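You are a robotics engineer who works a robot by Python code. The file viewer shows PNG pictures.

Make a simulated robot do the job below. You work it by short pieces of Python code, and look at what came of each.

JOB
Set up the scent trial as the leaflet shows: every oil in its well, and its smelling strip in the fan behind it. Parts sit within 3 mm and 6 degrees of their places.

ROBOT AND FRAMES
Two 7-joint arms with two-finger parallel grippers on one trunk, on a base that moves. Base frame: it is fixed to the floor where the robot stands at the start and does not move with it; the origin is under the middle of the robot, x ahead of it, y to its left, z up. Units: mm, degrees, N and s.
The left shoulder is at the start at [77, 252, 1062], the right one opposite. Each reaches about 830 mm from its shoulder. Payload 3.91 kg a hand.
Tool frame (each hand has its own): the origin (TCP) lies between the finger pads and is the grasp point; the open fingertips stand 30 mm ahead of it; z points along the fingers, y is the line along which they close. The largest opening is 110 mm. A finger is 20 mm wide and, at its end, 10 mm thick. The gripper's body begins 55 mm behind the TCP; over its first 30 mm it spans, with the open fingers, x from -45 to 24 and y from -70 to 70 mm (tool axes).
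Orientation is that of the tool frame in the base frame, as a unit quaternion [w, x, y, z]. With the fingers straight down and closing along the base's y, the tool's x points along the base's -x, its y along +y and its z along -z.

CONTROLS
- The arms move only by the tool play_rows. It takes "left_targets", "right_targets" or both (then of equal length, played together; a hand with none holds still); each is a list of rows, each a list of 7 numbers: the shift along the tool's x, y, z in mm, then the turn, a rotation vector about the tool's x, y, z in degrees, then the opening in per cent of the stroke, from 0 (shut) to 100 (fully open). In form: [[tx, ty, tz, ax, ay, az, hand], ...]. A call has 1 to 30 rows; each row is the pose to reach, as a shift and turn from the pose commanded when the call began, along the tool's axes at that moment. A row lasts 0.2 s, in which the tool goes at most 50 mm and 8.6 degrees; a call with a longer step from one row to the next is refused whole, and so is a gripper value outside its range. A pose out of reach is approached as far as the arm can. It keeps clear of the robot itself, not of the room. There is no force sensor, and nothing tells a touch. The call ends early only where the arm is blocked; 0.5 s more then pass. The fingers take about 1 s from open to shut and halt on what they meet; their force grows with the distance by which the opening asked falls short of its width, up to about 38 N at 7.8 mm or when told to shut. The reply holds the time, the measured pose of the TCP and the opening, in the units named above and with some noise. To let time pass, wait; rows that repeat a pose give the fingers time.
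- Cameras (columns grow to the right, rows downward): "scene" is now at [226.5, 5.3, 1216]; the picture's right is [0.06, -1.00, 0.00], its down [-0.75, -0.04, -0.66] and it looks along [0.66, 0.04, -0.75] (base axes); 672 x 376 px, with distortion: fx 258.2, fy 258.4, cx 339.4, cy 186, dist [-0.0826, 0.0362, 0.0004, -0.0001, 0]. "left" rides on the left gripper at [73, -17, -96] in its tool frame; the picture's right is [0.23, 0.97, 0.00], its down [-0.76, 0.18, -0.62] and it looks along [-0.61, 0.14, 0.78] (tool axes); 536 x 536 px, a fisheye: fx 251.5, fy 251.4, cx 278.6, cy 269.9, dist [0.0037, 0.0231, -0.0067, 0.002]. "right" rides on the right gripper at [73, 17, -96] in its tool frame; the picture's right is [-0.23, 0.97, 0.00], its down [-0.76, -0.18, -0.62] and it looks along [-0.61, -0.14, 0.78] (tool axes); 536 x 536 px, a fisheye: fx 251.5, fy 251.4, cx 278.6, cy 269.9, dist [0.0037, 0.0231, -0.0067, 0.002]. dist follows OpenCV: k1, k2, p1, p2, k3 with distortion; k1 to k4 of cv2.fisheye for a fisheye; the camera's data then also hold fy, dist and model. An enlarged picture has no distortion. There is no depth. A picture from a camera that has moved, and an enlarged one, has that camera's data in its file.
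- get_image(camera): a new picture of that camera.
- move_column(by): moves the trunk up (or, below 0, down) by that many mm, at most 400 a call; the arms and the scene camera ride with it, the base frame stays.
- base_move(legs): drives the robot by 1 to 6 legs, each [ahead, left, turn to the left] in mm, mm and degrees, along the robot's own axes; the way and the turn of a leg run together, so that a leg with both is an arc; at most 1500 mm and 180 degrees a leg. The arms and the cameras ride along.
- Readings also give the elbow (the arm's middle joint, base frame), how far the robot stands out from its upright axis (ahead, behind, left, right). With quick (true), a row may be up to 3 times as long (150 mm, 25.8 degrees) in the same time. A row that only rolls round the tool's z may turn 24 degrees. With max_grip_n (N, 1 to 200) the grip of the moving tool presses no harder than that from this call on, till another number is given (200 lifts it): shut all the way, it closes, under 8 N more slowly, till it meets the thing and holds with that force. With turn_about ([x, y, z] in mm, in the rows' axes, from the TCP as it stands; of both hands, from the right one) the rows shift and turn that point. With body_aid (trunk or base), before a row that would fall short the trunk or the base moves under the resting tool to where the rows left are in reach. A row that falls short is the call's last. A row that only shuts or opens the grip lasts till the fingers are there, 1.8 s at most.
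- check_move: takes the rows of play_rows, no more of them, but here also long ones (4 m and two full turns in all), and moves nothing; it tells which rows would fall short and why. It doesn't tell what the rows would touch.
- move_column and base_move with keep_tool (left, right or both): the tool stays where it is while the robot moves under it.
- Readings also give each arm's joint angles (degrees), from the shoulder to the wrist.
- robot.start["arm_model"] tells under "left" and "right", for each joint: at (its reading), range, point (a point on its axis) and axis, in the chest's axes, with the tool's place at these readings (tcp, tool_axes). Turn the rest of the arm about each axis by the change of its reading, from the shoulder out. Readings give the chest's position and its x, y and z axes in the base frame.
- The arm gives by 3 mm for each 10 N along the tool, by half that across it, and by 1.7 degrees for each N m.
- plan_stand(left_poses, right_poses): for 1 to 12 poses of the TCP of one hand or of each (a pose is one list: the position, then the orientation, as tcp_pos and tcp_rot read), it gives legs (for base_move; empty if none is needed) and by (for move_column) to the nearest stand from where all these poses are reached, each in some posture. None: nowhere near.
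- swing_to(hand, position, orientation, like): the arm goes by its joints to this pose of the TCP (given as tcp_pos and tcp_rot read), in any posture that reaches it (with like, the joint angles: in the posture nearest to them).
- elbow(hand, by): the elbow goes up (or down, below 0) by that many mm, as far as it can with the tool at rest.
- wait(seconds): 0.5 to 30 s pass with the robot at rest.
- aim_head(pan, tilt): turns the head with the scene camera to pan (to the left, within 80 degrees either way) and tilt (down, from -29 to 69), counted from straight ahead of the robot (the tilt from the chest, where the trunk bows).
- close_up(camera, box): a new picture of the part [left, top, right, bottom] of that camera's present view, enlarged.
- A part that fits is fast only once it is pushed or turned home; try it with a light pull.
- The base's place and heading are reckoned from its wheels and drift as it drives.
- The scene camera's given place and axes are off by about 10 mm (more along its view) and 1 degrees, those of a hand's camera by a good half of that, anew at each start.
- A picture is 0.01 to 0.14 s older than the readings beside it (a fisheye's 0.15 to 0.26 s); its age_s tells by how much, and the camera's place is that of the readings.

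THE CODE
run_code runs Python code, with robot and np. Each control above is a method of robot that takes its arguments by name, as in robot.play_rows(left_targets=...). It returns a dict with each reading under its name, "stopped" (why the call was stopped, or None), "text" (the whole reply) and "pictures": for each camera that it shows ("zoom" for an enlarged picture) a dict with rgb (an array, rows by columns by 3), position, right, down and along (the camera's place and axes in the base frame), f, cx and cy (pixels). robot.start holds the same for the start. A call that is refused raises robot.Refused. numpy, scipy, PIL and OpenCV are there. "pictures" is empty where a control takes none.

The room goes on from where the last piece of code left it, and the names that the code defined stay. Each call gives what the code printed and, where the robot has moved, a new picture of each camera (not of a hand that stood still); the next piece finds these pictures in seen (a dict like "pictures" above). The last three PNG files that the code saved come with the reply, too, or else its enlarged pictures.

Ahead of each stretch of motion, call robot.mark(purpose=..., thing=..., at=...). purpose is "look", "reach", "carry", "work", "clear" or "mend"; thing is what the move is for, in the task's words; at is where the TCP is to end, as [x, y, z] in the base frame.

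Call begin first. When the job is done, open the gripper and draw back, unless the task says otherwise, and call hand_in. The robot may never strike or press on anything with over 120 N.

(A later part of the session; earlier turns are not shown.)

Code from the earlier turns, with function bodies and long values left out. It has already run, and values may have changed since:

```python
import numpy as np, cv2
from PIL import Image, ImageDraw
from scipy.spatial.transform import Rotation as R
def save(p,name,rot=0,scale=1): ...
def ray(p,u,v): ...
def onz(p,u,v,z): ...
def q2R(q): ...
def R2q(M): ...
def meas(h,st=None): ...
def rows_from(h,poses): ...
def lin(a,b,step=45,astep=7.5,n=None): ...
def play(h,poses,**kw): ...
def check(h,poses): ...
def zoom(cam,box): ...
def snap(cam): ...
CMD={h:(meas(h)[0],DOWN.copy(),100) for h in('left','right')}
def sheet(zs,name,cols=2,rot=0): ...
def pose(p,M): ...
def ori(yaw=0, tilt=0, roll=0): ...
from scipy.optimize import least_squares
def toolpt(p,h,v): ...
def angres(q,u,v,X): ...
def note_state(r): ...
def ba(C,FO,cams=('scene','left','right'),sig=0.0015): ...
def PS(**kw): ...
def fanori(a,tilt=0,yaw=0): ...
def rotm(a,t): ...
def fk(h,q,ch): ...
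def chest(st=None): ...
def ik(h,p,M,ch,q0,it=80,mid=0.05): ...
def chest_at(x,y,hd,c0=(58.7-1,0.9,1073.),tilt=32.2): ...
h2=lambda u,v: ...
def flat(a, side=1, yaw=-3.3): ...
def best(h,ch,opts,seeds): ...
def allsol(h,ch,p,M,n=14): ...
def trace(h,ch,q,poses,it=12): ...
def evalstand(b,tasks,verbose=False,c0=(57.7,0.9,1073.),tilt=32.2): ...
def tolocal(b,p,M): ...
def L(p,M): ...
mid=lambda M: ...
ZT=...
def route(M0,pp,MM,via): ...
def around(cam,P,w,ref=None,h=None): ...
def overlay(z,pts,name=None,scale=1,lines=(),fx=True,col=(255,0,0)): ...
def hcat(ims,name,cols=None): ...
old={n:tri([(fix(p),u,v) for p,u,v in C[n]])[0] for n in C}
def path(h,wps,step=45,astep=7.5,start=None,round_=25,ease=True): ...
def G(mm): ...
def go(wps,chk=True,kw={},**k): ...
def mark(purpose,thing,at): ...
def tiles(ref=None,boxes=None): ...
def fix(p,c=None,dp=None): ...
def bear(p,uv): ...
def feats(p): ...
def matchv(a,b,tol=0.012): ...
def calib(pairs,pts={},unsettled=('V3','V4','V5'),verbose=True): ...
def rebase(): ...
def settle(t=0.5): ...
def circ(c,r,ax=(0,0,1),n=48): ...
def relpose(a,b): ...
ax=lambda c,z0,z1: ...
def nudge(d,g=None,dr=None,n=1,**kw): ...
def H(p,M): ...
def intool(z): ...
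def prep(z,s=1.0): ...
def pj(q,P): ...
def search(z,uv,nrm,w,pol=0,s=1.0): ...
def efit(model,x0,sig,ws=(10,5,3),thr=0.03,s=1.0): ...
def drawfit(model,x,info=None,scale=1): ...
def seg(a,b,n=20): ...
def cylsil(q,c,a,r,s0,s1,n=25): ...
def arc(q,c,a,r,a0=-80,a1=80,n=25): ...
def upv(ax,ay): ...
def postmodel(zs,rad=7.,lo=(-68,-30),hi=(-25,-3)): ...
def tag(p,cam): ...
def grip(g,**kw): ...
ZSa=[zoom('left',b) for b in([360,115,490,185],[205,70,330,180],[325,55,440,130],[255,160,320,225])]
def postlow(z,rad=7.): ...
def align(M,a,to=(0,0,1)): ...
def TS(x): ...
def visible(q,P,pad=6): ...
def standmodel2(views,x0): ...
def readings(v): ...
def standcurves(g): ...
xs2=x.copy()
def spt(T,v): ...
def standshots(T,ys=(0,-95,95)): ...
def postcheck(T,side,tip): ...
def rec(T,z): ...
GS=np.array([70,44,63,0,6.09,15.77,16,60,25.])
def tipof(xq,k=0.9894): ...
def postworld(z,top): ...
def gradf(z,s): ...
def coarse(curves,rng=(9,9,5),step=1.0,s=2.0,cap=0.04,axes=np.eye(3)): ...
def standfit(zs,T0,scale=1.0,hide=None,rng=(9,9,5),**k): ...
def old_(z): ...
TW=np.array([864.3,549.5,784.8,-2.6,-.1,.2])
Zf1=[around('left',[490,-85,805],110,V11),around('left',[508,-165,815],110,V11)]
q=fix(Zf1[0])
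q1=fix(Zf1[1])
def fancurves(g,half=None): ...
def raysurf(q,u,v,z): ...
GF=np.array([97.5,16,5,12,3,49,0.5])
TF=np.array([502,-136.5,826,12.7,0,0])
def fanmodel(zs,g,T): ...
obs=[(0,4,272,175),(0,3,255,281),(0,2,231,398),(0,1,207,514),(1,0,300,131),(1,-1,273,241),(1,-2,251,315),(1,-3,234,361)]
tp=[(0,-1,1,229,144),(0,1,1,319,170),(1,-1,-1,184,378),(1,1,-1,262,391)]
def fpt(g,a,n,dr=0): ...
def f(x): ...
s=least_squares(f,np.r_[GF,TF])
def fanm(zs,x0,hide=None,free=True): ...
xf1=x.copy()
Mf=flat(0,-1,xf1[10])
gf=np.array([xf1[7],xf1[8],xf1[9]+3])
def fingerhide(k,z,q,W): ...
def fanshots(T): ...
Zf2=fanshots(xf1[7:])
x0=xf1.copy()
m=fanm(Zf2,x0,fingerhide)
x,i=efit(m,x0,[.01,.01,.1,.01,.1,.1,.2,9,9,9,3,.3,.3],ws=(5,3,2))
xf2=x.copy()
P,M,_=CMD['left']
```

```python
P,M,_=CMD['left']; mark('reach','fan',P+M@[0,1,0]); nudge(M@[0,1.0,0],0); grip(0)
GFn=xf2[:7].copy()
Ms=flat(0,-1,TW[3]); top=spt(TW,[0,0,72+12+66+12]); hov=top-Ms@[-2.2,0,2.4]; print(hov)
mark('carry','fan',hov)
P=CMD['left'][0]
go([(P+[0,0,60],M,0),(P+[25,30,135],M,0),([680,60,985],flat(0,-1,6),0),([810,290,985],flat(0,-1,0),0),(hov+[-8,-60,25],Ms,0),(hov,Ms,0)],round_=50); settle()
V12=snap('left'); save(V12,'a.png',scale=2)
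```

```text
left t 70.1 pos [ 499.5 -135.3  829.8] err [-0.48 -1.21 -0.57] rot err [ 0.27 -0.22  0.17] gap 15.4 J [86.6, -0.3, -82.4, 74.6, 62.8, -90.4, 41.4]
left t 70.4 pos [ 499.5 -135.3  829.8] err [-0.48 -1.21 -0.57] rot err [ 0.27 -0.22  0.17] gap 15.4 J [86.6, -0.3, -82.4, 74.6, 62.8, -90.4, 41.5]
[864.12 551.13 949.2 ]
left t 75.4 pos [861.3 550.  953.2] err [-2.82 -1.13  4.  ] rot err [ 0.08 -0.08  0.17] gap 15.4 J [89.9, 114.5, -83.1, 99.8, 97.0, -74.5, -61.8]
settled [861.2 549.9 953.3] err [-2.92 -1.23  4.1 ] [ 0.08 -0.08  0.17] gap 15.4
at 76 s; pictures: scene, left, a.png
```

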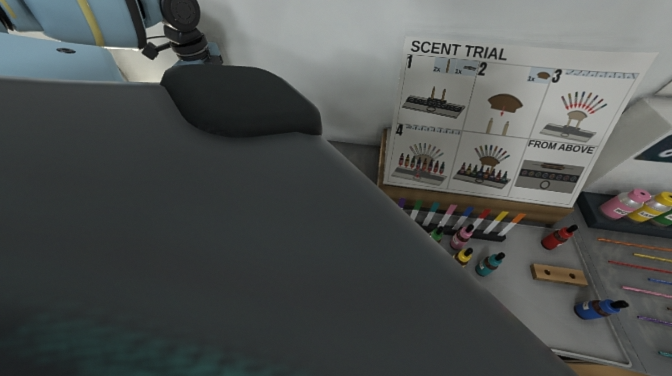

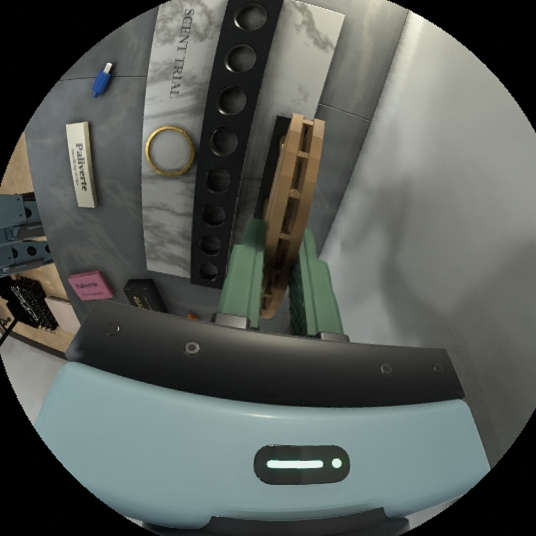

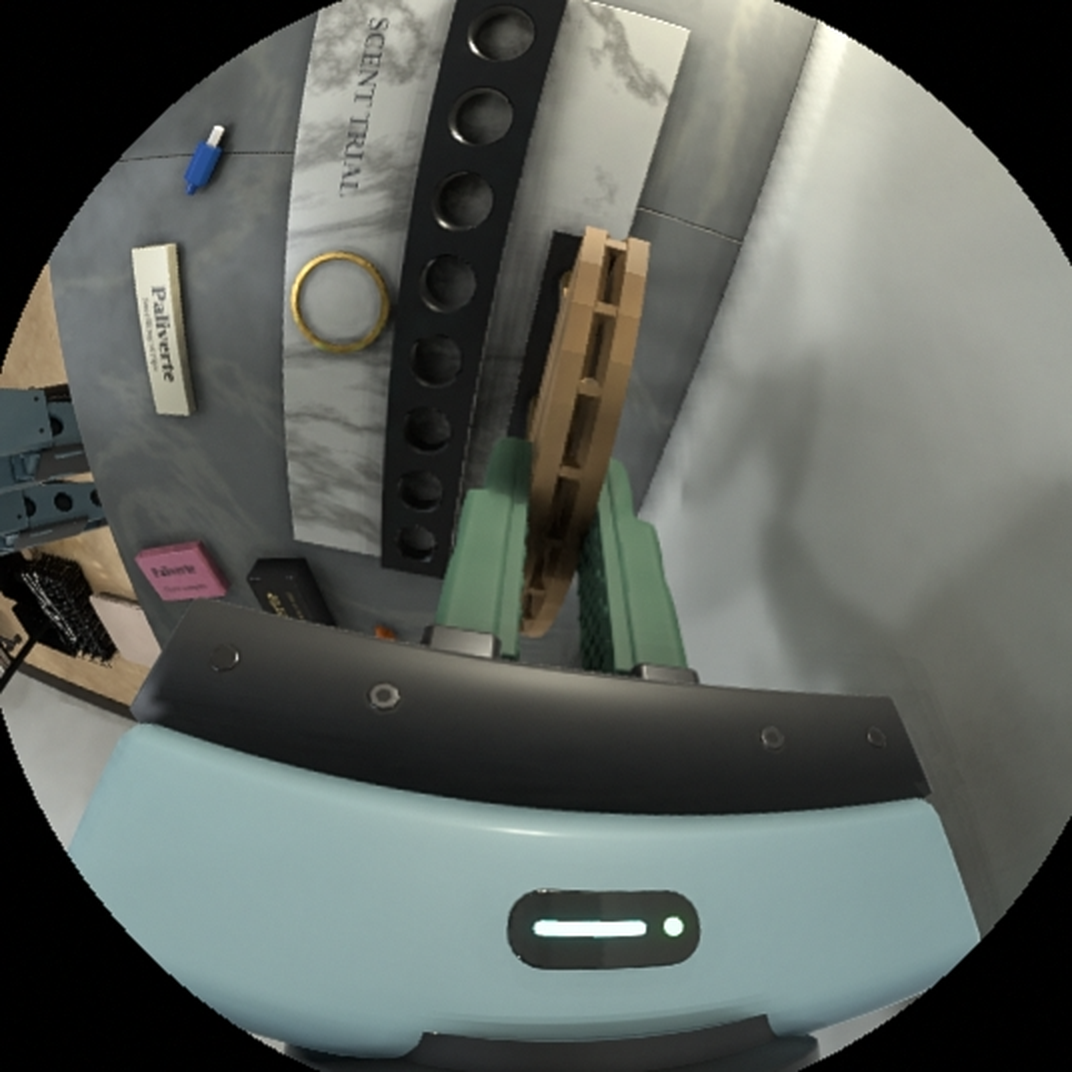

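```python
def standcurves(g,cam=None):
    sh,sw,uw,hw,rh,rw,bu,bv,wu=g; cs={}
    def far(c,r,n,a):
        a0=0 if cam is None else np.arctan2(c[1]-cam[1],c[0]-cam[0]); t=a0+np.radians(np.linspace(-a,a,n)); return np.array(c)+r*np.c_[np.cos(t),np.sin(t),np.zeros(n)]
    for k in range(8):
        if k+1 in FILLED: continue
        cs['w%d'%(k+1)]=circ([-uw,(3.5-k)*sw,hw],rw,n=36)[:-1]; cs['wi%d'%(k+1)]=far([-uw,(3.5-k)*sw,hw-1.3],rw-1.3,14,50)
    cs['bback']=seg([bu,-bv+3,0],[bu,bv-3,0],24); cs['bfront']=seg([-bu,-bv+3,0],[-bu,bv-3,0],24)
    cs['bl']=seg([-bu+2,bv,0],[bu-2,bv,0],8); cs['br']=seg([-bu+2,-bv,0],[bu-2,-bv,0],8)
    cs['wback']=seg([-uw+wu,-170,hw],[-uw+wu,170,hw],60); cs['wfront']=seg([-uw-wu,-170,hw],[-uw-wu,170,hw],60)
    cs.update(EXTRA); return cs
FILLED=set(); EXTRA={}
def standfit0(zs,T0,scale=1,ws=(8,4,2.5),hide=None,sig=[4,4,4,.5,.5,.5]):
    Q=[fix(z) for z in zs]; o,M=TS(T0); sel=[]; cs=standcurves(GS,M.T@(Q[0]['position']-o))
    for z,q in zip(zs,Q):
        for k,P in cs.items():
            v=visible(q,o+P@M.T)
            if hide and v.any(): v&=~hide(k,z,q,o+P@M.T)
            if v.sum()>=6: sel.append((z,q,P[v]))
    def m(x):
        o,M=TS(x); return [(z,q,o+P@M.T,0) for z,q,P in sel]
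    x,i=efit(m,T0,sig,ws=ws,thr=0.02); return x,i,m
def fanhide_at(TFn):
    def h(k,z,q,W):
        o,M=TS(TFn); c=M.T@(q['position']-o); T=(W-o)@M; hh=fingerhide(k,z,q,W)
        for t in np.linspace(0.2,0.97,90):
            X=c+(T-c)*t; r=np.hypot(X[:,1],X[:,2]+93.6)
            hh|=(np.abs(X[:,0])<9.5)&(r<95)&(X[:,2]>-67)&(np.abs(X[:,1])<np.maximum(51,(X[:,2]+93.6)*1.2+1))
            hh|=(np.hypot(X[:,0],np.abs(X[:,1])-35)<8.5)&(X[:,2]<-60)
        return hh
    return h
def fanfit(T0,zs=None,rng=(3,3,3),sig=[9,9,9,1,1,1]):
    zs=zs or fanshots(T0); x0=np.r_[GFn,T0]; m=fanm(zs,x0,fingerhide); x0[7:10]+=coarse(m(x0),rng,0.5)
    m=fanm(zs,x0,fingerhide); x,i=efit(m,x0,[1e-3]*7+list(sig),ws=(5,3,2)); return x[7:],i,(lambda t:m(np.r_[GFn,t]))
P,M,_=CMD['left']
TFh,i,mf=fanfit(np.r_[P+M@[-2.2,0,2.4],TW[3],0,0]); print('fan',TFh,i['med'],'in tool',M.T@(TFh[:3]-P))
def topshots(T,vs=(130,45,-70)):
    ref=snap('left'); return [around('left',spt(T,[-55,v,0]),125,ref) for v in vs]
zs=topshots(TW); Tb,i,m=standfit(zs,TW,hide=fanhide_at(TFh)); print('holder',Tb,i['med'],i['n'],i['sd'])
o,Mx=TS(Tb); print('fan base in holder frame',Mx.T@(spt(TFh,[0,0,-66])-o), R.from_matrix(Mx.T@TS(TFh)[1]).as_euler('zyx',degrees=True))
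hcat(drawfit(m,Tb)+drawfit(mf,TFh),'a.png',3)
```

```text
fan [863.86 548.97 946.82  -2.51  -0.31  -0.28] 0.10220220359267868 in tool [-2.17 -0.16  2.38]
holder [865.11 549.63 782.32  -3.14  -0.82  -0.21] 0.21209252397774403 640 [0.02 0.03 0.23 0.01 0.19 0.02]
fan base in holder frame [ 0.59 -1.32 98.51] [ 0.64  0.51 -0.1 ]
at 76 s; pictures: a.png
```

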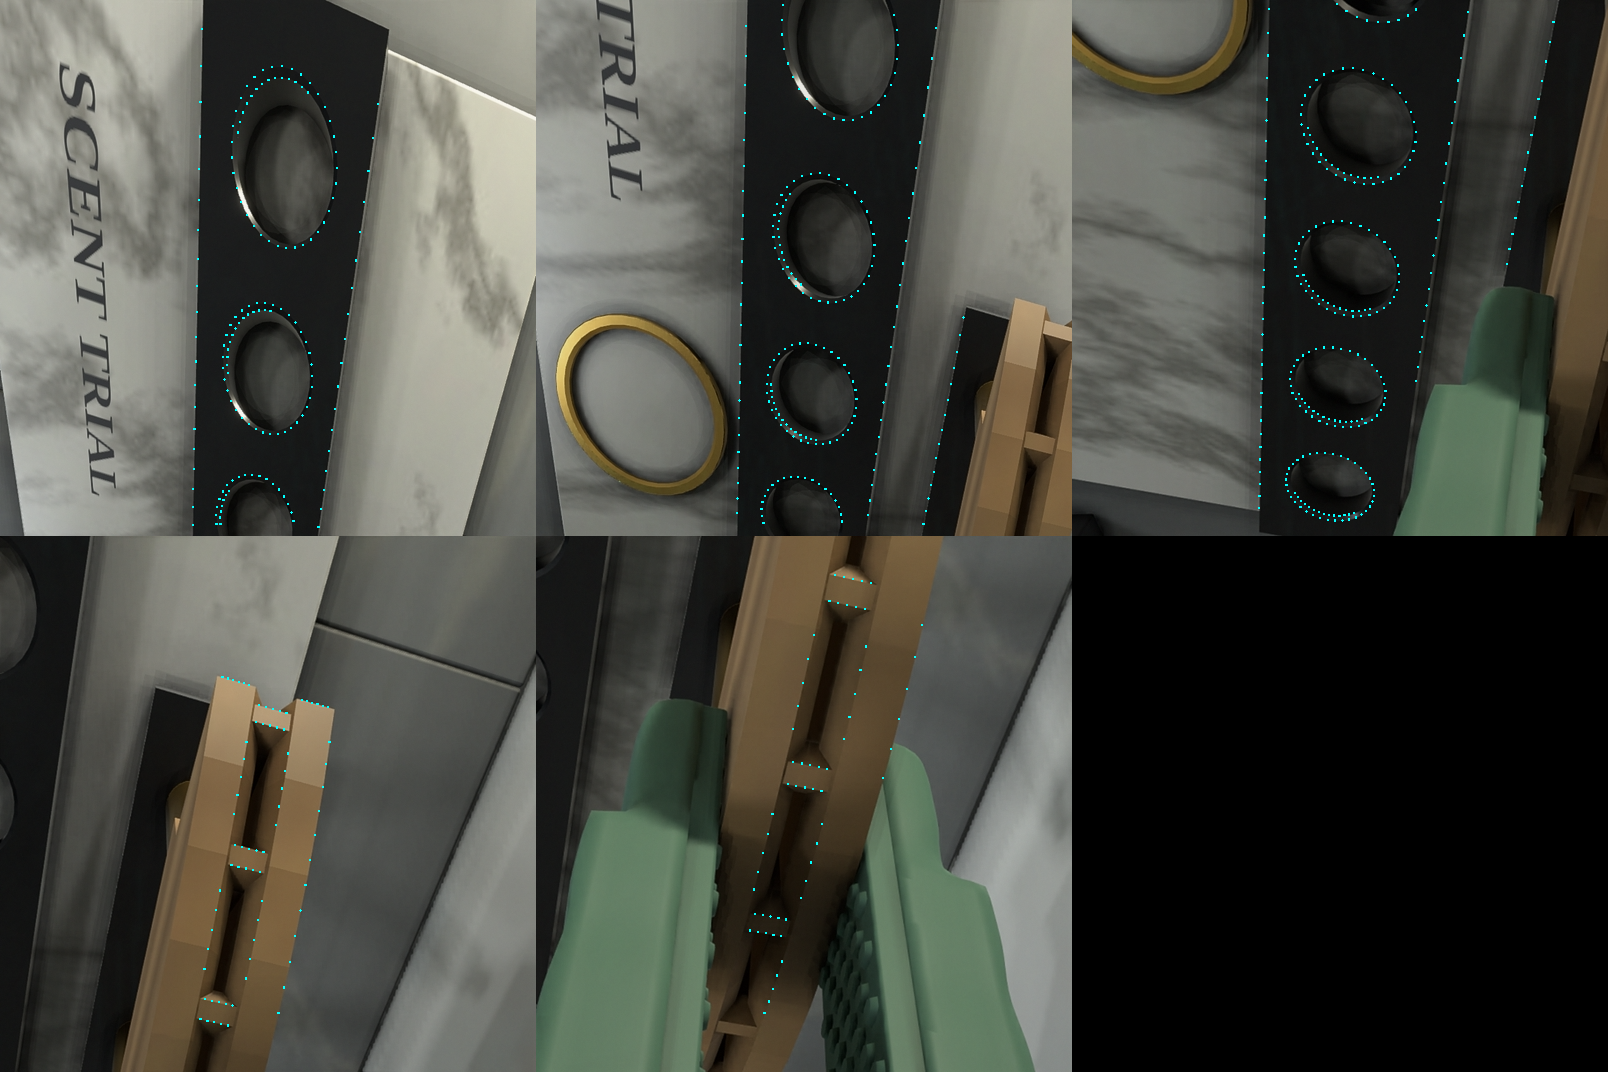

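```python
ref=snap('left')
ze=[around('left',spt(Tb,v),110,ref) for v in([-130,10,-16],[-130,-130,-16],[10,140,-16])]
def local(z,T,u,v,w):
    o,M=TS(T); c,d=ray(fix(z),u,v); c=M.T@(c-o); d=M.T@d; return c+d*(w-c[2])/d[2]
r2=fix(ref)
for nm,uv in dict(FR=(294,541),BL=(690,31),front=(284,300),back=(655,150),ringL=(291,300),ringR=(390,303),ringT=(340,252),ringB=(341,353)).items(): print(nm,local(ref,Tb,uv[0]/2-.25,uv[1]/2-.25,-16))
# the same from the earlier front view
dp=xs2[15:21]; Pa=ZSa[0]['pose'][0]; Rd=R.from_rotvec(dp[3:],degrees=True).as_matrix(); o,M=TS(xs2[9:15]); o=Pa+Rd.T@(o-Pa-dp[:3]); M=Rd.T@M; cam=fix(ZSa[0])['position']
Ta=np.r_[cam+(o-cam)*0.9505,R.from_matrix(M).as_euler('zyx',degrees=True)]; Ta,i,_=standfit0(ZSa[:3],Ta,ws=(4,2.5)); print(Ta,i['med'])
for w in(-14,-16,-18): print(w,'BR',local(ZSa[1],Ta,766-536,498,w),'block foot',local(ZSa[0],Ta,31,273,w),local(ZSa[0],Ta,441,197,w))
sheet(ze,'a.png',3)
```

```text
FR [-165.77 -188.84  -16.  ]
BL [ 21.72 184.5  -16.  ]
front [-164.64   -2.75  -16.  ]
back [ 22.21 115.22 -16.  ]
ringL [-159.82   -2.33  -16.  ]
ringR [-97.1    3.02 -16.  ]
ringT [-130.29   29.    -16.  ]
ringB [-124.94  -31.71  -16.  ]
[865.3  550.82 782.9   -2.12   0.23  -0.19] 0.18199581104822185
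-14 BR [  21.28 -184.59  -14.  ] block foot [-15.54 -59.46 -14.  ] [-15.52  60.5  -14.  ]
-16 BR [  22.84 -185.44  -16.  ] block foot [-14.31 -59.17 -16.  ] [-14.29  61.89 -16.  ]
-18 BR [  24.41 -186.29  -18.  ] block foot [-13.08 -58.88 -18.  ] [-13.06  63.28 -18.  ]
at 76 s; pictures: a.png
```

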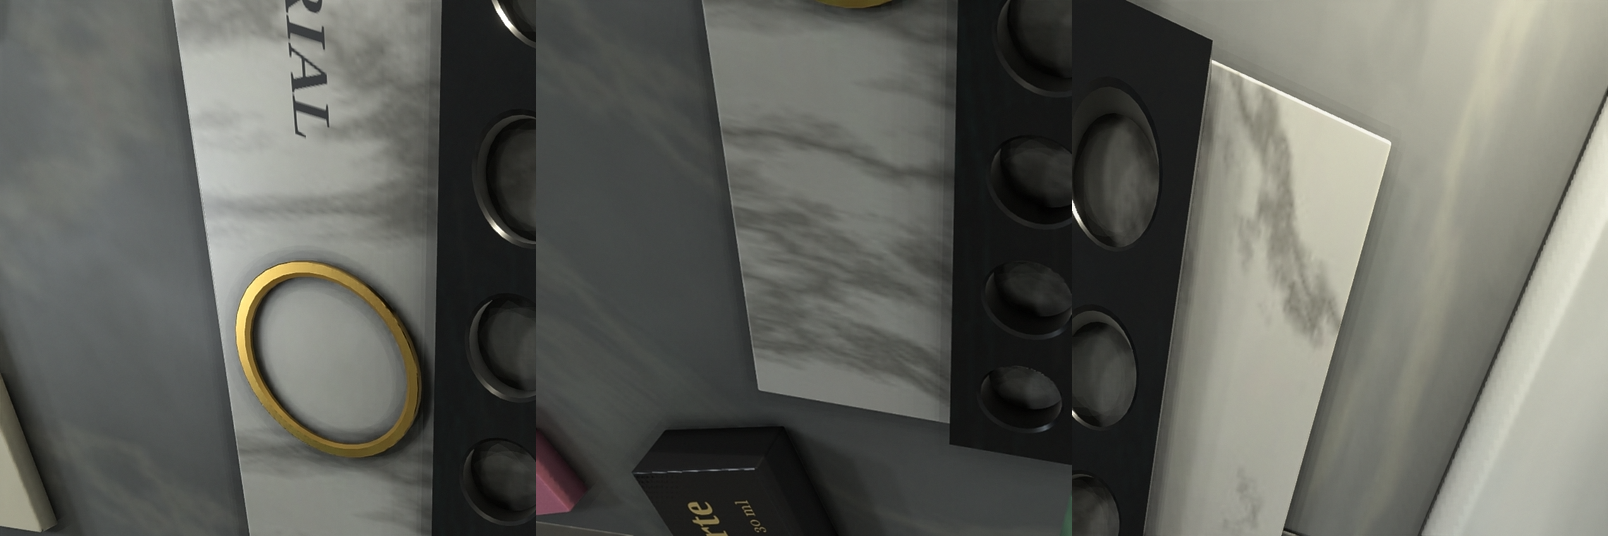

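```python
def extra(e):
    hm,mf,mb,mv,ru,ro,rt=e
    return dict(mfront=seg([mf,-mv+3,-hm],[mf,mv-3,-hm],70),mback1=seg([mb,70,-hm],[mb,mv-3,-hm],30),mback2=seg([mb,-mv+3,-hm],[mb,-70,-hm],30),
      ml1=seg([-30,mv,-hm],[mb-2,mv,-hm],14),ml2=seg([mf+2,mv,-hm],[-95,mv,-hm],18),mr1=seg([-30,-mv,-hm],[mb-2,-mv,-hm],14),mr2=seg([mf+2,-mv,-hm],[-95,-mv,-hm],18),
      ring=circ([ru,0,-hm+rt],ro,n=48)[:-1])
e0=np.array([14,-163.5,21.7,185,-126.5,30,3.]); allz=[zs+ze,ZSa[:2]]; hid=fanhide_at(TFh)
def jm(x0):
    sel=[]; EXTRA.update(extra(x0[:7]))
    for vi,zz in enumerate(allz):
        o,M=TS(x0[7+6*vi:13+6*vi]); cs=standcurves(GS,M.T@(fix(zz[0])['position']-o))
        for z in zz:
            q=fix(z)
            for k,P in cs.items():
                v=visible(q,o+P@M.T)
                if vi==0 and v.any(): v&=~hid(k,z,q,o+P@M.T)
                if vi==1 and k in('mback2','mback1'): v&=np.abs(P[:,1])>100
                if v.sum()>=6: sel.append((vi,z,q,k,v,P))
    def m(x):
        E=extra(x[:7]); Tt=[TS(x[7+6*vi:13+6*vi]) for vi in range(2)]
        return [(z,q,Tt[vi][0]+E.get(k,P)[v]@Tt[vi][1].T,0) for vi,z,q,k,v,P in sel]
    return m
x0=np.r_[e0,Tb,Ta]; m=jm(x0); x,i=efit(m,x0,[1,3,3,3,3,3,1]+[4,4,4,1,1,1]*2,ws=(6,4,2.5,2),thr=0.02); print(x[:7],x[7:13],x[13:],i['med'],i['sd'][:13],sep='\n')
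hcat(drawfit(m,x)[:6],'a.png',3)
```

```text
[  14.31 -162.98   21.89  184.78 -125.78   29.81    4.35]
[865.11 549.63 781.52  -3.15  -0.18  -0.19]
[865.3  550.81 782.89  -2.14   0.25  -0.23]
0.18552998324136402
[0.17 0.08 0.08 0.09 0.06 0.03 0.18 0.01 0.02 0.09 0.01 0.08 0.02]
at 76 s; pictures: a.png
```

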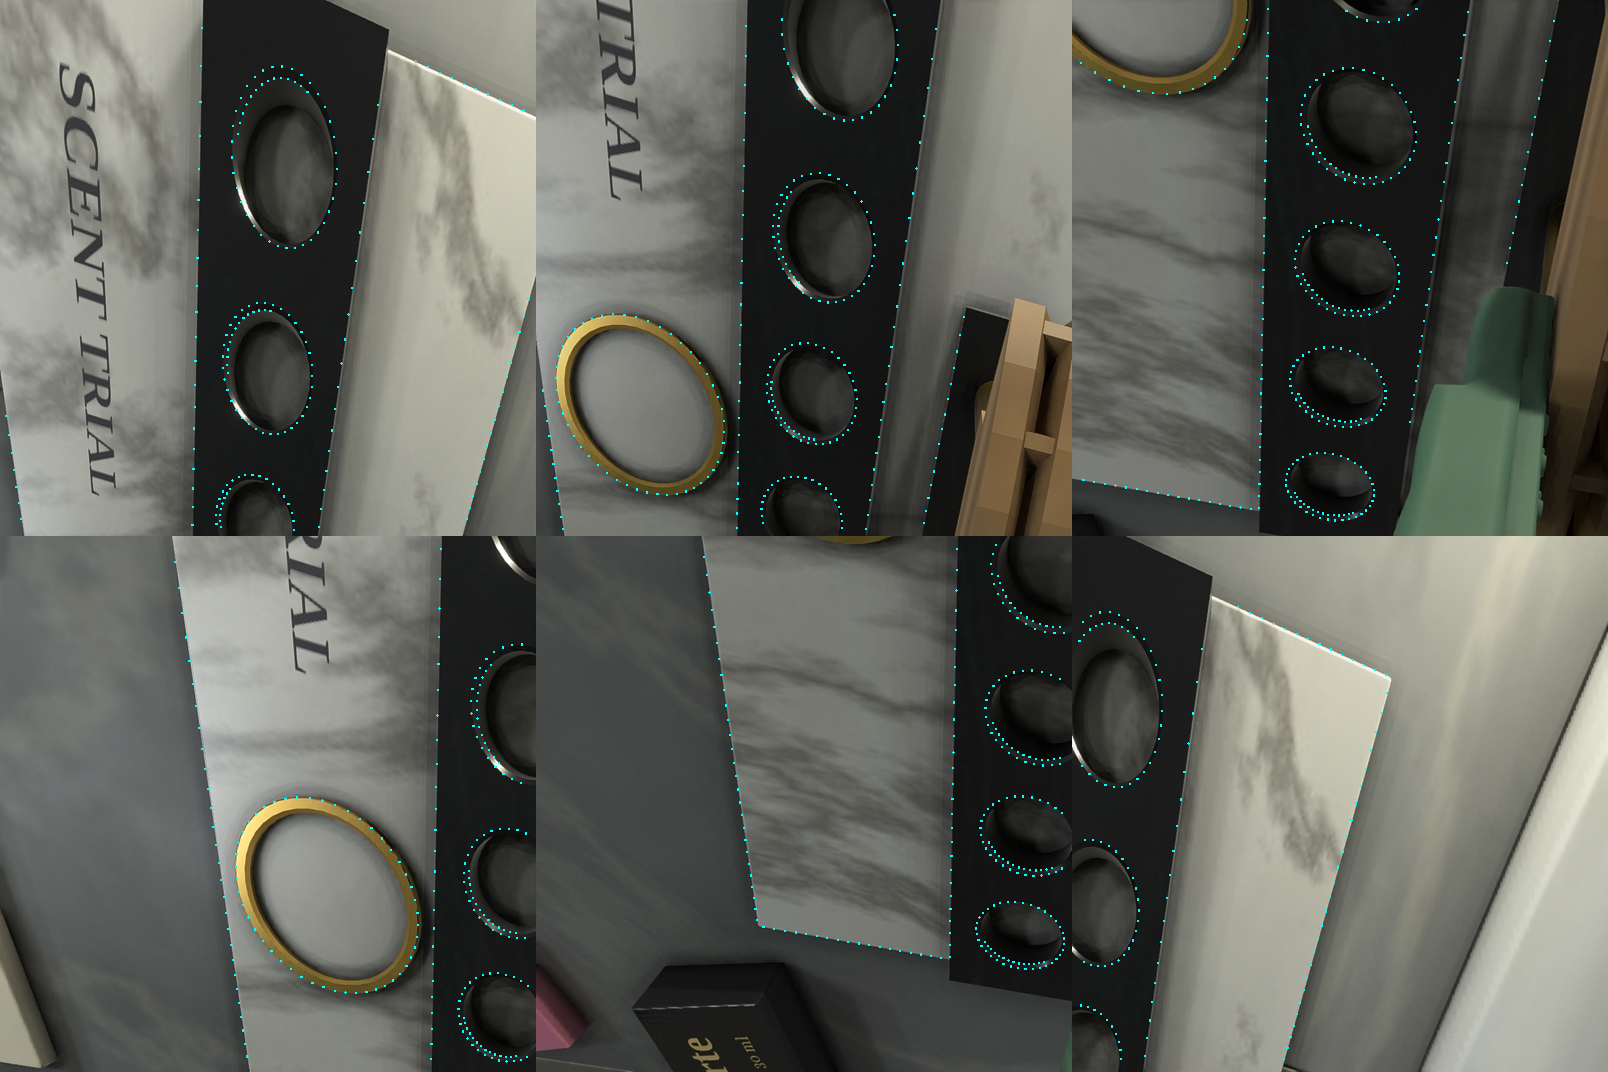

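```python
EG=np.array([14.2,-163,21.9,184.9,-125.8,29.85,4.3]); EXTRA.update(extra(EG)); Tb=x[7:13].copy()
Pf,Mf_,_=CMD['left']; fan_t=Mf_.T@(TFh[:3]-Pf); fan_R=Mf_.T@TS(TFh)[1]
def fan_now():
    P,M,_=CMD['left']; return np.r_[P+M@fan_t,R.from_matrix(M@fan_R).as_euler('zyx',degrees=True)]
def fanrel(Tb,TFh):
    o,Mx=TS(Tb); p=Mx.T@(spt(TFh,[0,0,-66])-o); e=R.from_matrix(Mx.T@TS(TFh)[1]).as_euler('zyx',degrees=True); print('fan base in holder frame',p,'ypr',e); return p,e
def fan_target(Tb,w,uv=(0,0)):
    o,Mx=TS(Tb); M=Mx@fan_R.T; return spt(Tb,[uv[0],uv[1],w+66])-M@fan_t,M
def fancheck(Tb,show=True):
    global fan_t,fan_R
    TFh,i,mf=fanfit(fan_now(),rng=(1,1,1),sig=[1,1,1,.3,.3,.3]); P,M,_=CMD['left']; print('fan in tool',M.T@(TFh[:3]-P),i['med'])
    ref=snap('left'); zs=[around('left',spt(Tb,v),w,ref) for v,w in(([-50,130,0],125),([-90,20,0],130),([-100,-120,0],125),([0,120,-14],100))]
    Tb,i,m=standfit(zs,Tb,hide=fanhide_at(TFh),rng=(5,5,4)); print('holder',Tb,i['med'],i['n'])
    fanrel(Tb,TFh)
    if show: hcat([drawfit(m,Tb)[1],drawfit(mf,TFh)[0]],'a.png')
    return Tb,TFh
fanrel(Tb,TFh)
P,M=fan_target(Tb,88); print(P-CMD['left'][0]); mark('carry','fan',P)
play('left',lin(CMD['left'],(P,M,0),n=3)); settle(); Tb,TFh=fancheck(Tb)
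```

```text
fan base in holder frame [-0.51 -1.34 99.31] ypr [ 0.64 -0.14 -0.08]
[  0.8    1.16 -11.3 ]
left t 76.9 pos [862.7 551.9 939.4] err [-2.22 -0.39  1.5 ] rot err [-0.17 -0.04  0.  ] gap 15.4 J [89.5, 113.9, -85.0, 99.1, 96.8, -72.3, -63.1]
settled [862.8 551.8 939.4] err [-2.12 -0.49  1.5 ] [-0.17 -0.04  0.  ] gap 15.4
fan in tool [-2.18 -0.16  2.38] 0.0814825068366735
holder [864.41 549.38 783.49  -2.84  -0.19  -0.07] 0.1601295932768875 868
fan base in holder frame [ 0.68  0.47 86.03] ypr [-0.31  0.02 -0.11]
at 77 s; pictures: scene, left, a.png
```

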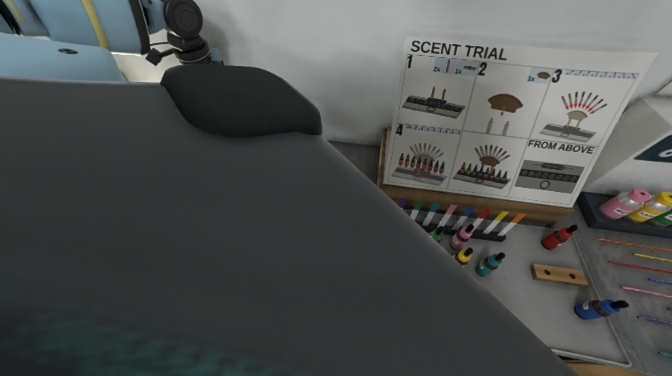

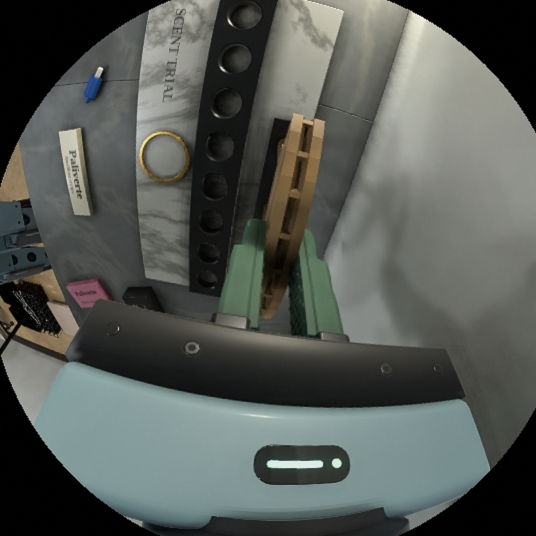

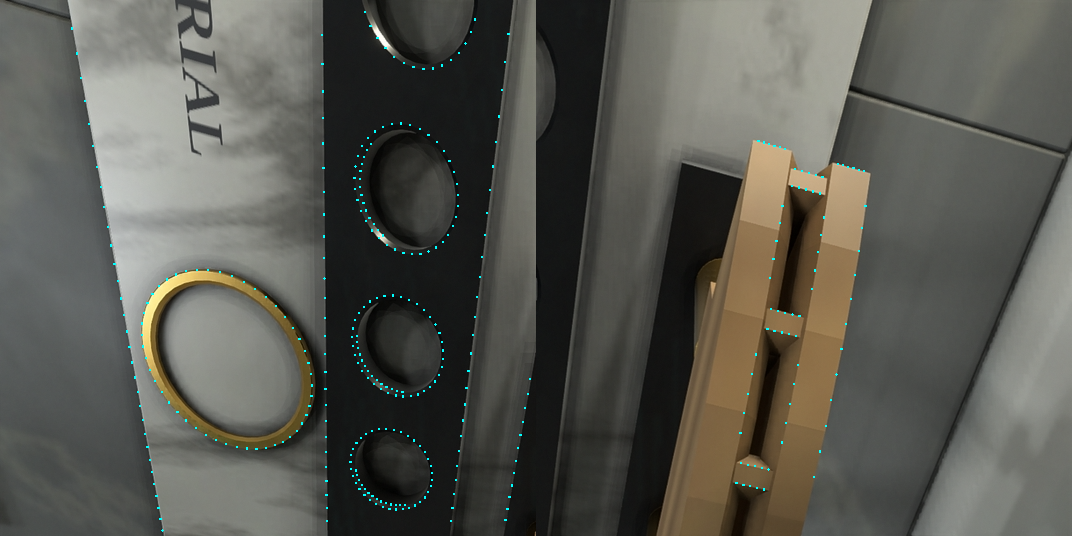

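```python
P,M,_=CMD['left']; M2=R.from_euler('z',0.2,degrees=True).as_matrix()@M; d=np.array([-0.6,-0.35,0]); mark('carry','fan',P+d+[0,0,-8])
play('left',[(P+d+[0,0,-dz],M2,0) for dz in(0.5,3,5.5,8)]); settle(); Tb,TFh=fancheck(Tb,False)
```

```text
left t 78.6 pos [862.5 552.3 933.2] err [-1.82  0.36  3.3 ] rot err [-0.01 -0.21  0.12] gap 15.4 J [89.2, 113.7, -85.9, 99.1, 96.7, -71.0, -62.5]
settled [862.5 552.3 933. ] err [-1.82  0.36  3.1 ] [-0.01 -0.21  0.12] gap 15.4
fan in tool [-2.18 -0.16  2.38] 0.0776224170636638
holder [864.81 549.06 782.68  -3.11  -0.16  -0.1 ] 0.17902771207248433 842
fan base in holder frame [-0.39  0.37 78.84] ypr [ 0.15  0.01 -0.08]
at 79 s; pictures: scene, left, 450_zoom.png, 451_zoom.png, 452_zoom.png
```

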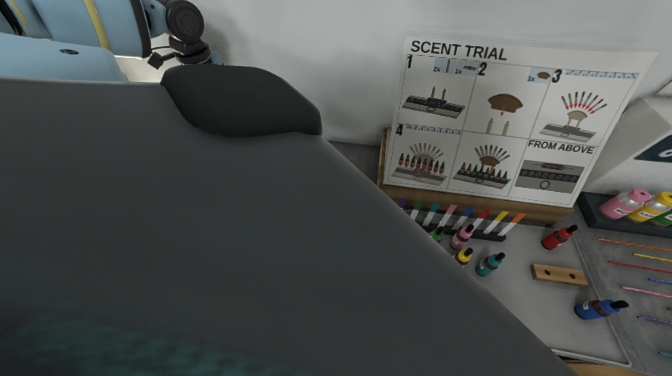

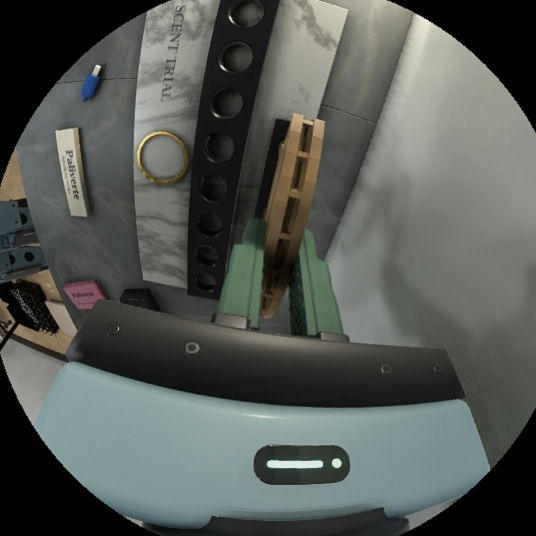

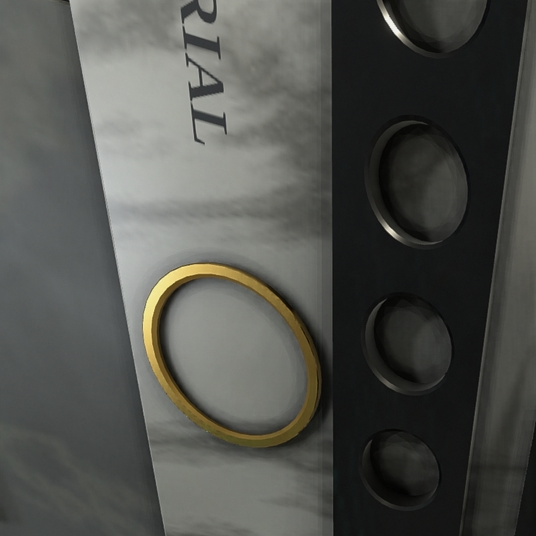

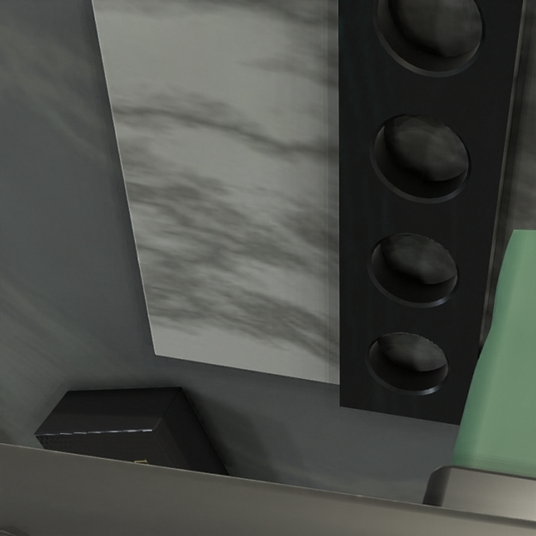

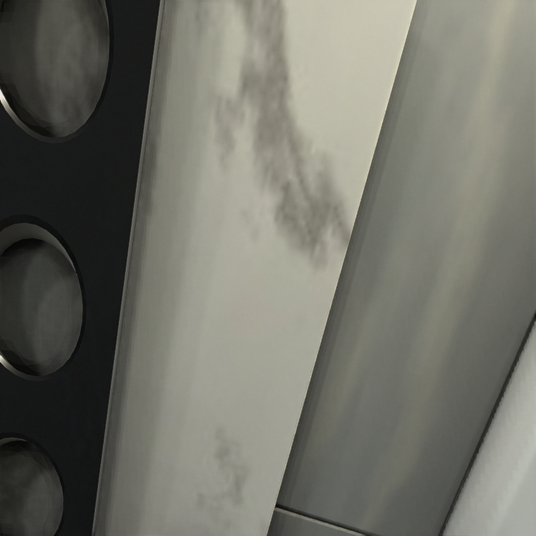

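```python
def tiny(): Image.new('RGB',(8,8)).save('t.png')
P,M,_=CMD['left']; mark('work','fan',P+[0,0,-7])
play('left',[(P+[0,0,-dz],M,0) for dz in(3,6,9,11)]); settle(); Tb,TFh=fancheck(Tb+[0,0,-2,0,0,0],False); tiny()
```

```text
left t 80.1 pos [861.9 550.3 922.4] err [-2.42 -1.64  3.5 ] rot err [ 0.06 -0.29  0.12] gap 15.4 J [88.7, 112.8, -87.2, 98.5, 96.5, -69.4, -62.3]
settled [862.  550.2 922.4] err [-2.32 -1.74  3.5 ] [ 0.07 -0.13  0.12] gap 15.4
fan in tool [-2.17 -0.16  2.37] 0.09104323150929505
holder [863.71 549.92 781.57  -3.15  -0.18  -0.16] 0.15177678236603284 789
fan base in holder frame [ 0.74 -0.51 68.95] ypr [ 0.19  0.03 -0.03]
at 81 s; pictures: scene, left, t.png
```

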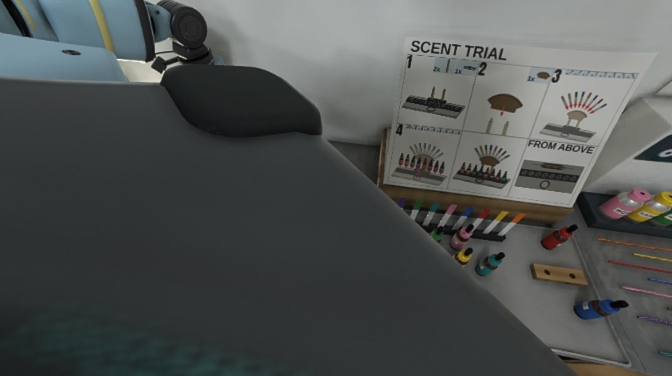

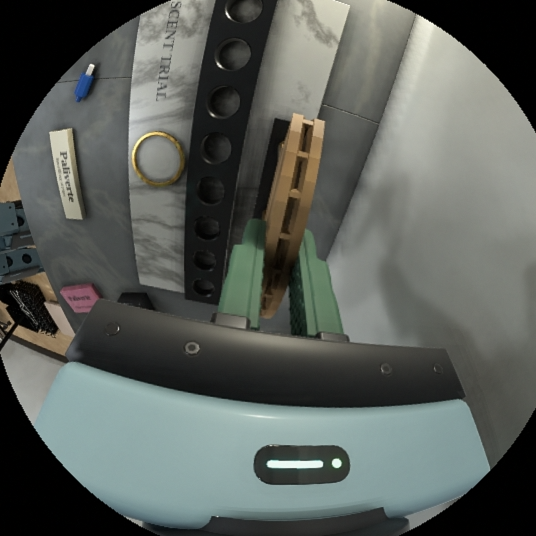

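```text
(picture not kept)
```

```python
P,M,_=CMD['left']; mark('work','fan',P+[0,0,-2])
play('left',[(P+[0,0,-dz],M,0) for dz in(3,6,8.5)]); settle(); Tb,TFh=fancheck(Tb+[0,0,-5,0,0,0],False); tiny()
```

```text
left t 81.3 pos [861.9 551.5 921.1] err [-2.42 -0.44 10.7 ] rot err [-0.02 -0.37  0.45] gap 15.4 J [88.5, 112.6, -87.4, 98.3, 96.5, -68.9, -62.4]
settled [861.9 551.4 921.1] err [-2.42 -0.54 10.7 ] [-0.02 -0.37  0.45] gap 15.4
fan in tool [-2.17 -0.12  2.33] 0.09242476381060682
holder [863.61 549.72 774.07  -3.2    0.01  -0.18] 0.15132540622981483 777
fan base in holder frame [ 0.47 -0.28 67.99] ypr [ 0.24 -0.    0.04]
at 82 s; pictures: scene, t.png
```

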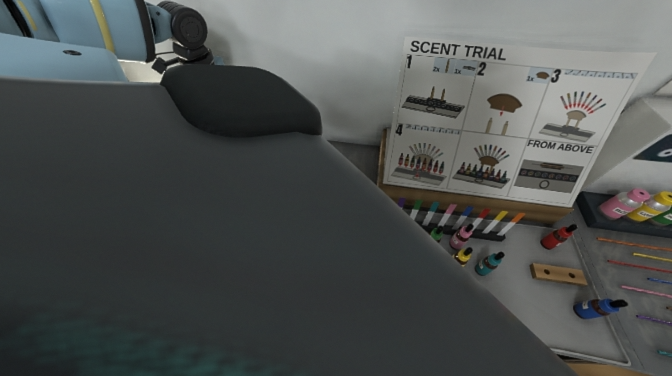

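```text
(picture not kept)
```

```python
P,M,_=CMD['left']; seat=P+[0,0,8.6]; mark('work','fan',seat)
play('left',[(seat+[0,0,dz],M,0) for dz in(-11.5,-11.5,-5,1.8)]); settle(0.6); Tb,TFh=fancheck(Tb+[0,0,10,0,0,0],False); tiny()
```

```text
left t 83.1 pos [862.4 551.4 921. ] err [-1.92 -0.54  0.2 ] rot err [-0.18 -0.21  0.12] gap 15.4 J [88.3, 112.9, -86.9, 98.6, 96.7, -69.1, -62.5]
settled [862.5 551.4 921.3] err [-1.82 -0.54  0.5 ] [-0.18 -0.37  0.12] gap 15.4
fan in tool [-2.17 -0.1   2.32] 0.09629448165510175
holder [863.72 549.69 783.59  -3.13  -0.16  -0.07] 0.1530501511503288 793
fan base in holder frame [ 0.49 -0.11 68.88] ypr [ 0.16  0.23 -0.08]
at 84 s; pictures: scene, t.png
```

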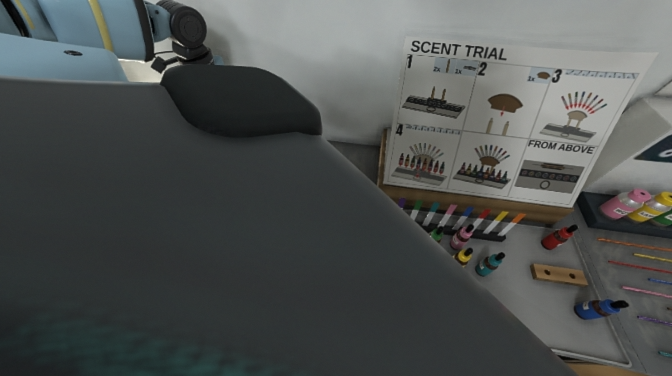

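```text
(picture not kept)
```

```python
P,M,_=CMD['left']; P=P+[0,0,-1.0]; TW=np.array([864.0,549.6,783.0,-3.1,-.15,-.1])
mark('clear','fan',P+[0,0,45]); play('left',[(P,M,G(28))])
SY=dict(violet=0,green=1,teal=2,pink=3,blue=4,red=5,yellow=6,orange=7)
TH=np.array([667.0,-24.0,873.0,-3.1,0,0])   # middle of the row of strip tops
def striptop(c,T=None): return spt(TH if T is None else T,[0,(3.5-SY[c])*34,0])
SLOT=dict(pink=42,yellow=30,green=18,blue=6,orange=-6,violet=-18,red=-30,teal=-42)
RHO=dict(pink=0,yellow=0,green=0,blue=0,orange=6,violet=12,red=18,teal=24)
def pickpose(c,top=None):
    M=flat(-RHO[c],-1,TH[3]); top=striptop(c) if top is None else top
    return top+[0,0,-12]-M@[0,0,19],M
c='teal'; g,Mg=pickpose(c); hv=g+[0,0,42]; mark('reach','teal smelling strip',hv)
go([(P+[0,0,45],M,G(28)),([820,400,975],flat(-6,-1),G(22)),([770,230,965],flat(-15,-1),G(18)),(hv+[5,30,20],Mg,G(16)),(hv,Mg,G(16))],round_=40); settle()
ref=snap('left'); zs=[around('left',striptop(c)+[0,0,-25],100,ref),around('left',striptop(c)+[0,0,-80],100,ref),around('left',striptop('violet')+[0,-15,-40],120,ref)]
def stripoutline(T,v,w=13,L=92):
    return np.array([spt(T,[0,v+a,b]) for a,b in((-w/2,-L),(-w/2,0),(w/2,0),(w/2,-L))])
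hcat([overlay(z,[],lines=[stripoutline(TH,(3.5-k)*34) for k in range(8)]) for z in zs],'a.png')
```

```text
left t 84.2 pos [862.7 550.5 921.9] err [-1.62 -1.44  2.1 ] rot err [-0.18 -0.37  0.12] gap 28.7 J [88.3, 112.9, -87.1, 98.5, 96.7, -69.0, -62.4]
left t 87.8 pos [666.   34.9 921.8] err [-4.18  0.26  1.44] rot err [ 0.33 -0.17 -0.01] gap 16.3 J [90.1, 53.0, -78.7, 120.7, 66.8, -68.6, 20.3]
settled [665.9  34.9 922. ] err [-4.28  0.26  1.64] [ 0.33 -0.17 -0.01] gap 16.3
at 88 s; pictures: scene, left, a.png
```

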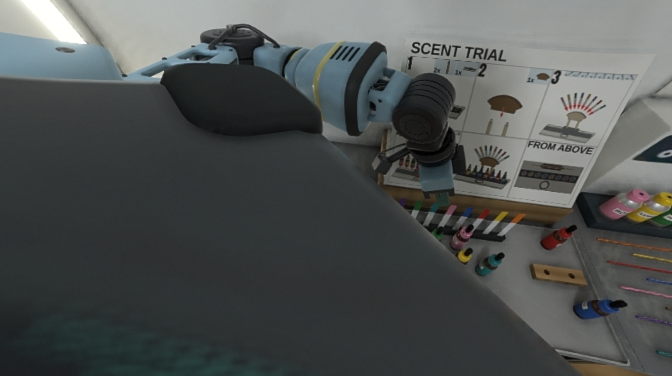

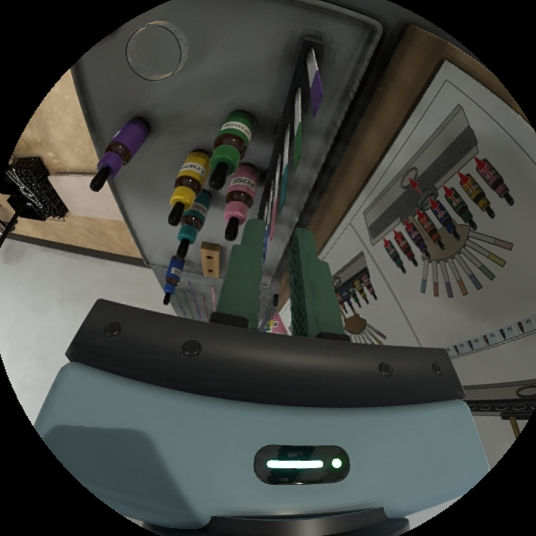

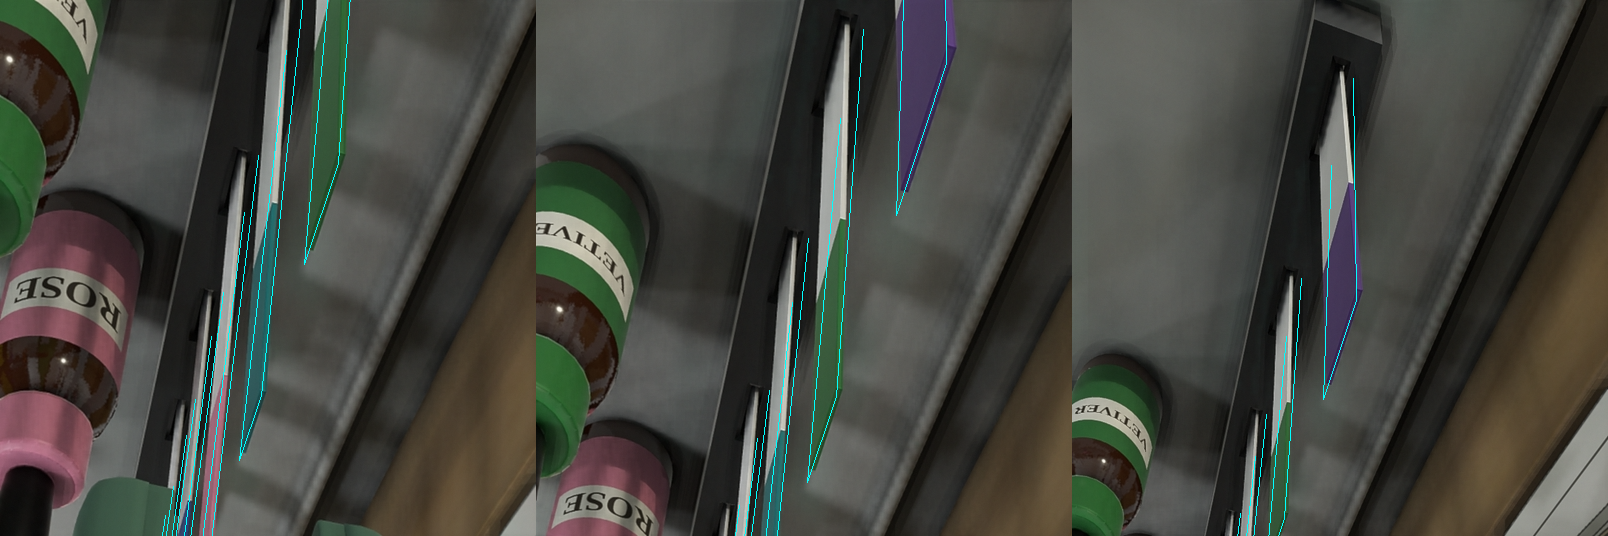

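```python
# size from the earlier front view
qo=old_(ZT[1]); o0=old['s4']; n0=np.array([np.cos(np.radians(-3.1)),np.sin(np.radians(-3.1)),-0.025])
def onplane(q,u,v,o,n): c,d=ray(q,u,v); return c+d*((o-c)@n)/(d@n)
for nm,pp in dict(green=[(769,504),(802,504),(768,424),(802,424),(769,308),(802,308)],violet=[(867,505),(903,506),(864,423),(899,423),(860,307),(893,307)]).items():
    X=np.array([onplane(qo,u-536,v,o0,n0) for u,v in pp]); print(nm,'w',np.linalg.norm(X[0]-X[1]),np.linalg.norm(X[2]-X[3]),'z',X[:,2],'y',X[:,1])
z=around('left',striptop(c)+[0,0,-12],50,ref); z2=around('left',striptop('green')+[0,0,-12],50,ref)
hcat([overlay(z,[]),overlay(z2,[])],'a.png')
```

```text
green w 11.335042534948123 12.192701061903058 z [875.39 875.34 840.01 840.21 782.82 783.48] y [52.75 64.07 52.23 64.4  52.34 64.95]
violet w 11.835889656158415 12.035859836025633 z [875.64 875.98 840.12 840.33 784.1  784.73] y [85.89 97.7  86.15 98.17 86.66 98.75]
at 88 s; pictures: a.png
```

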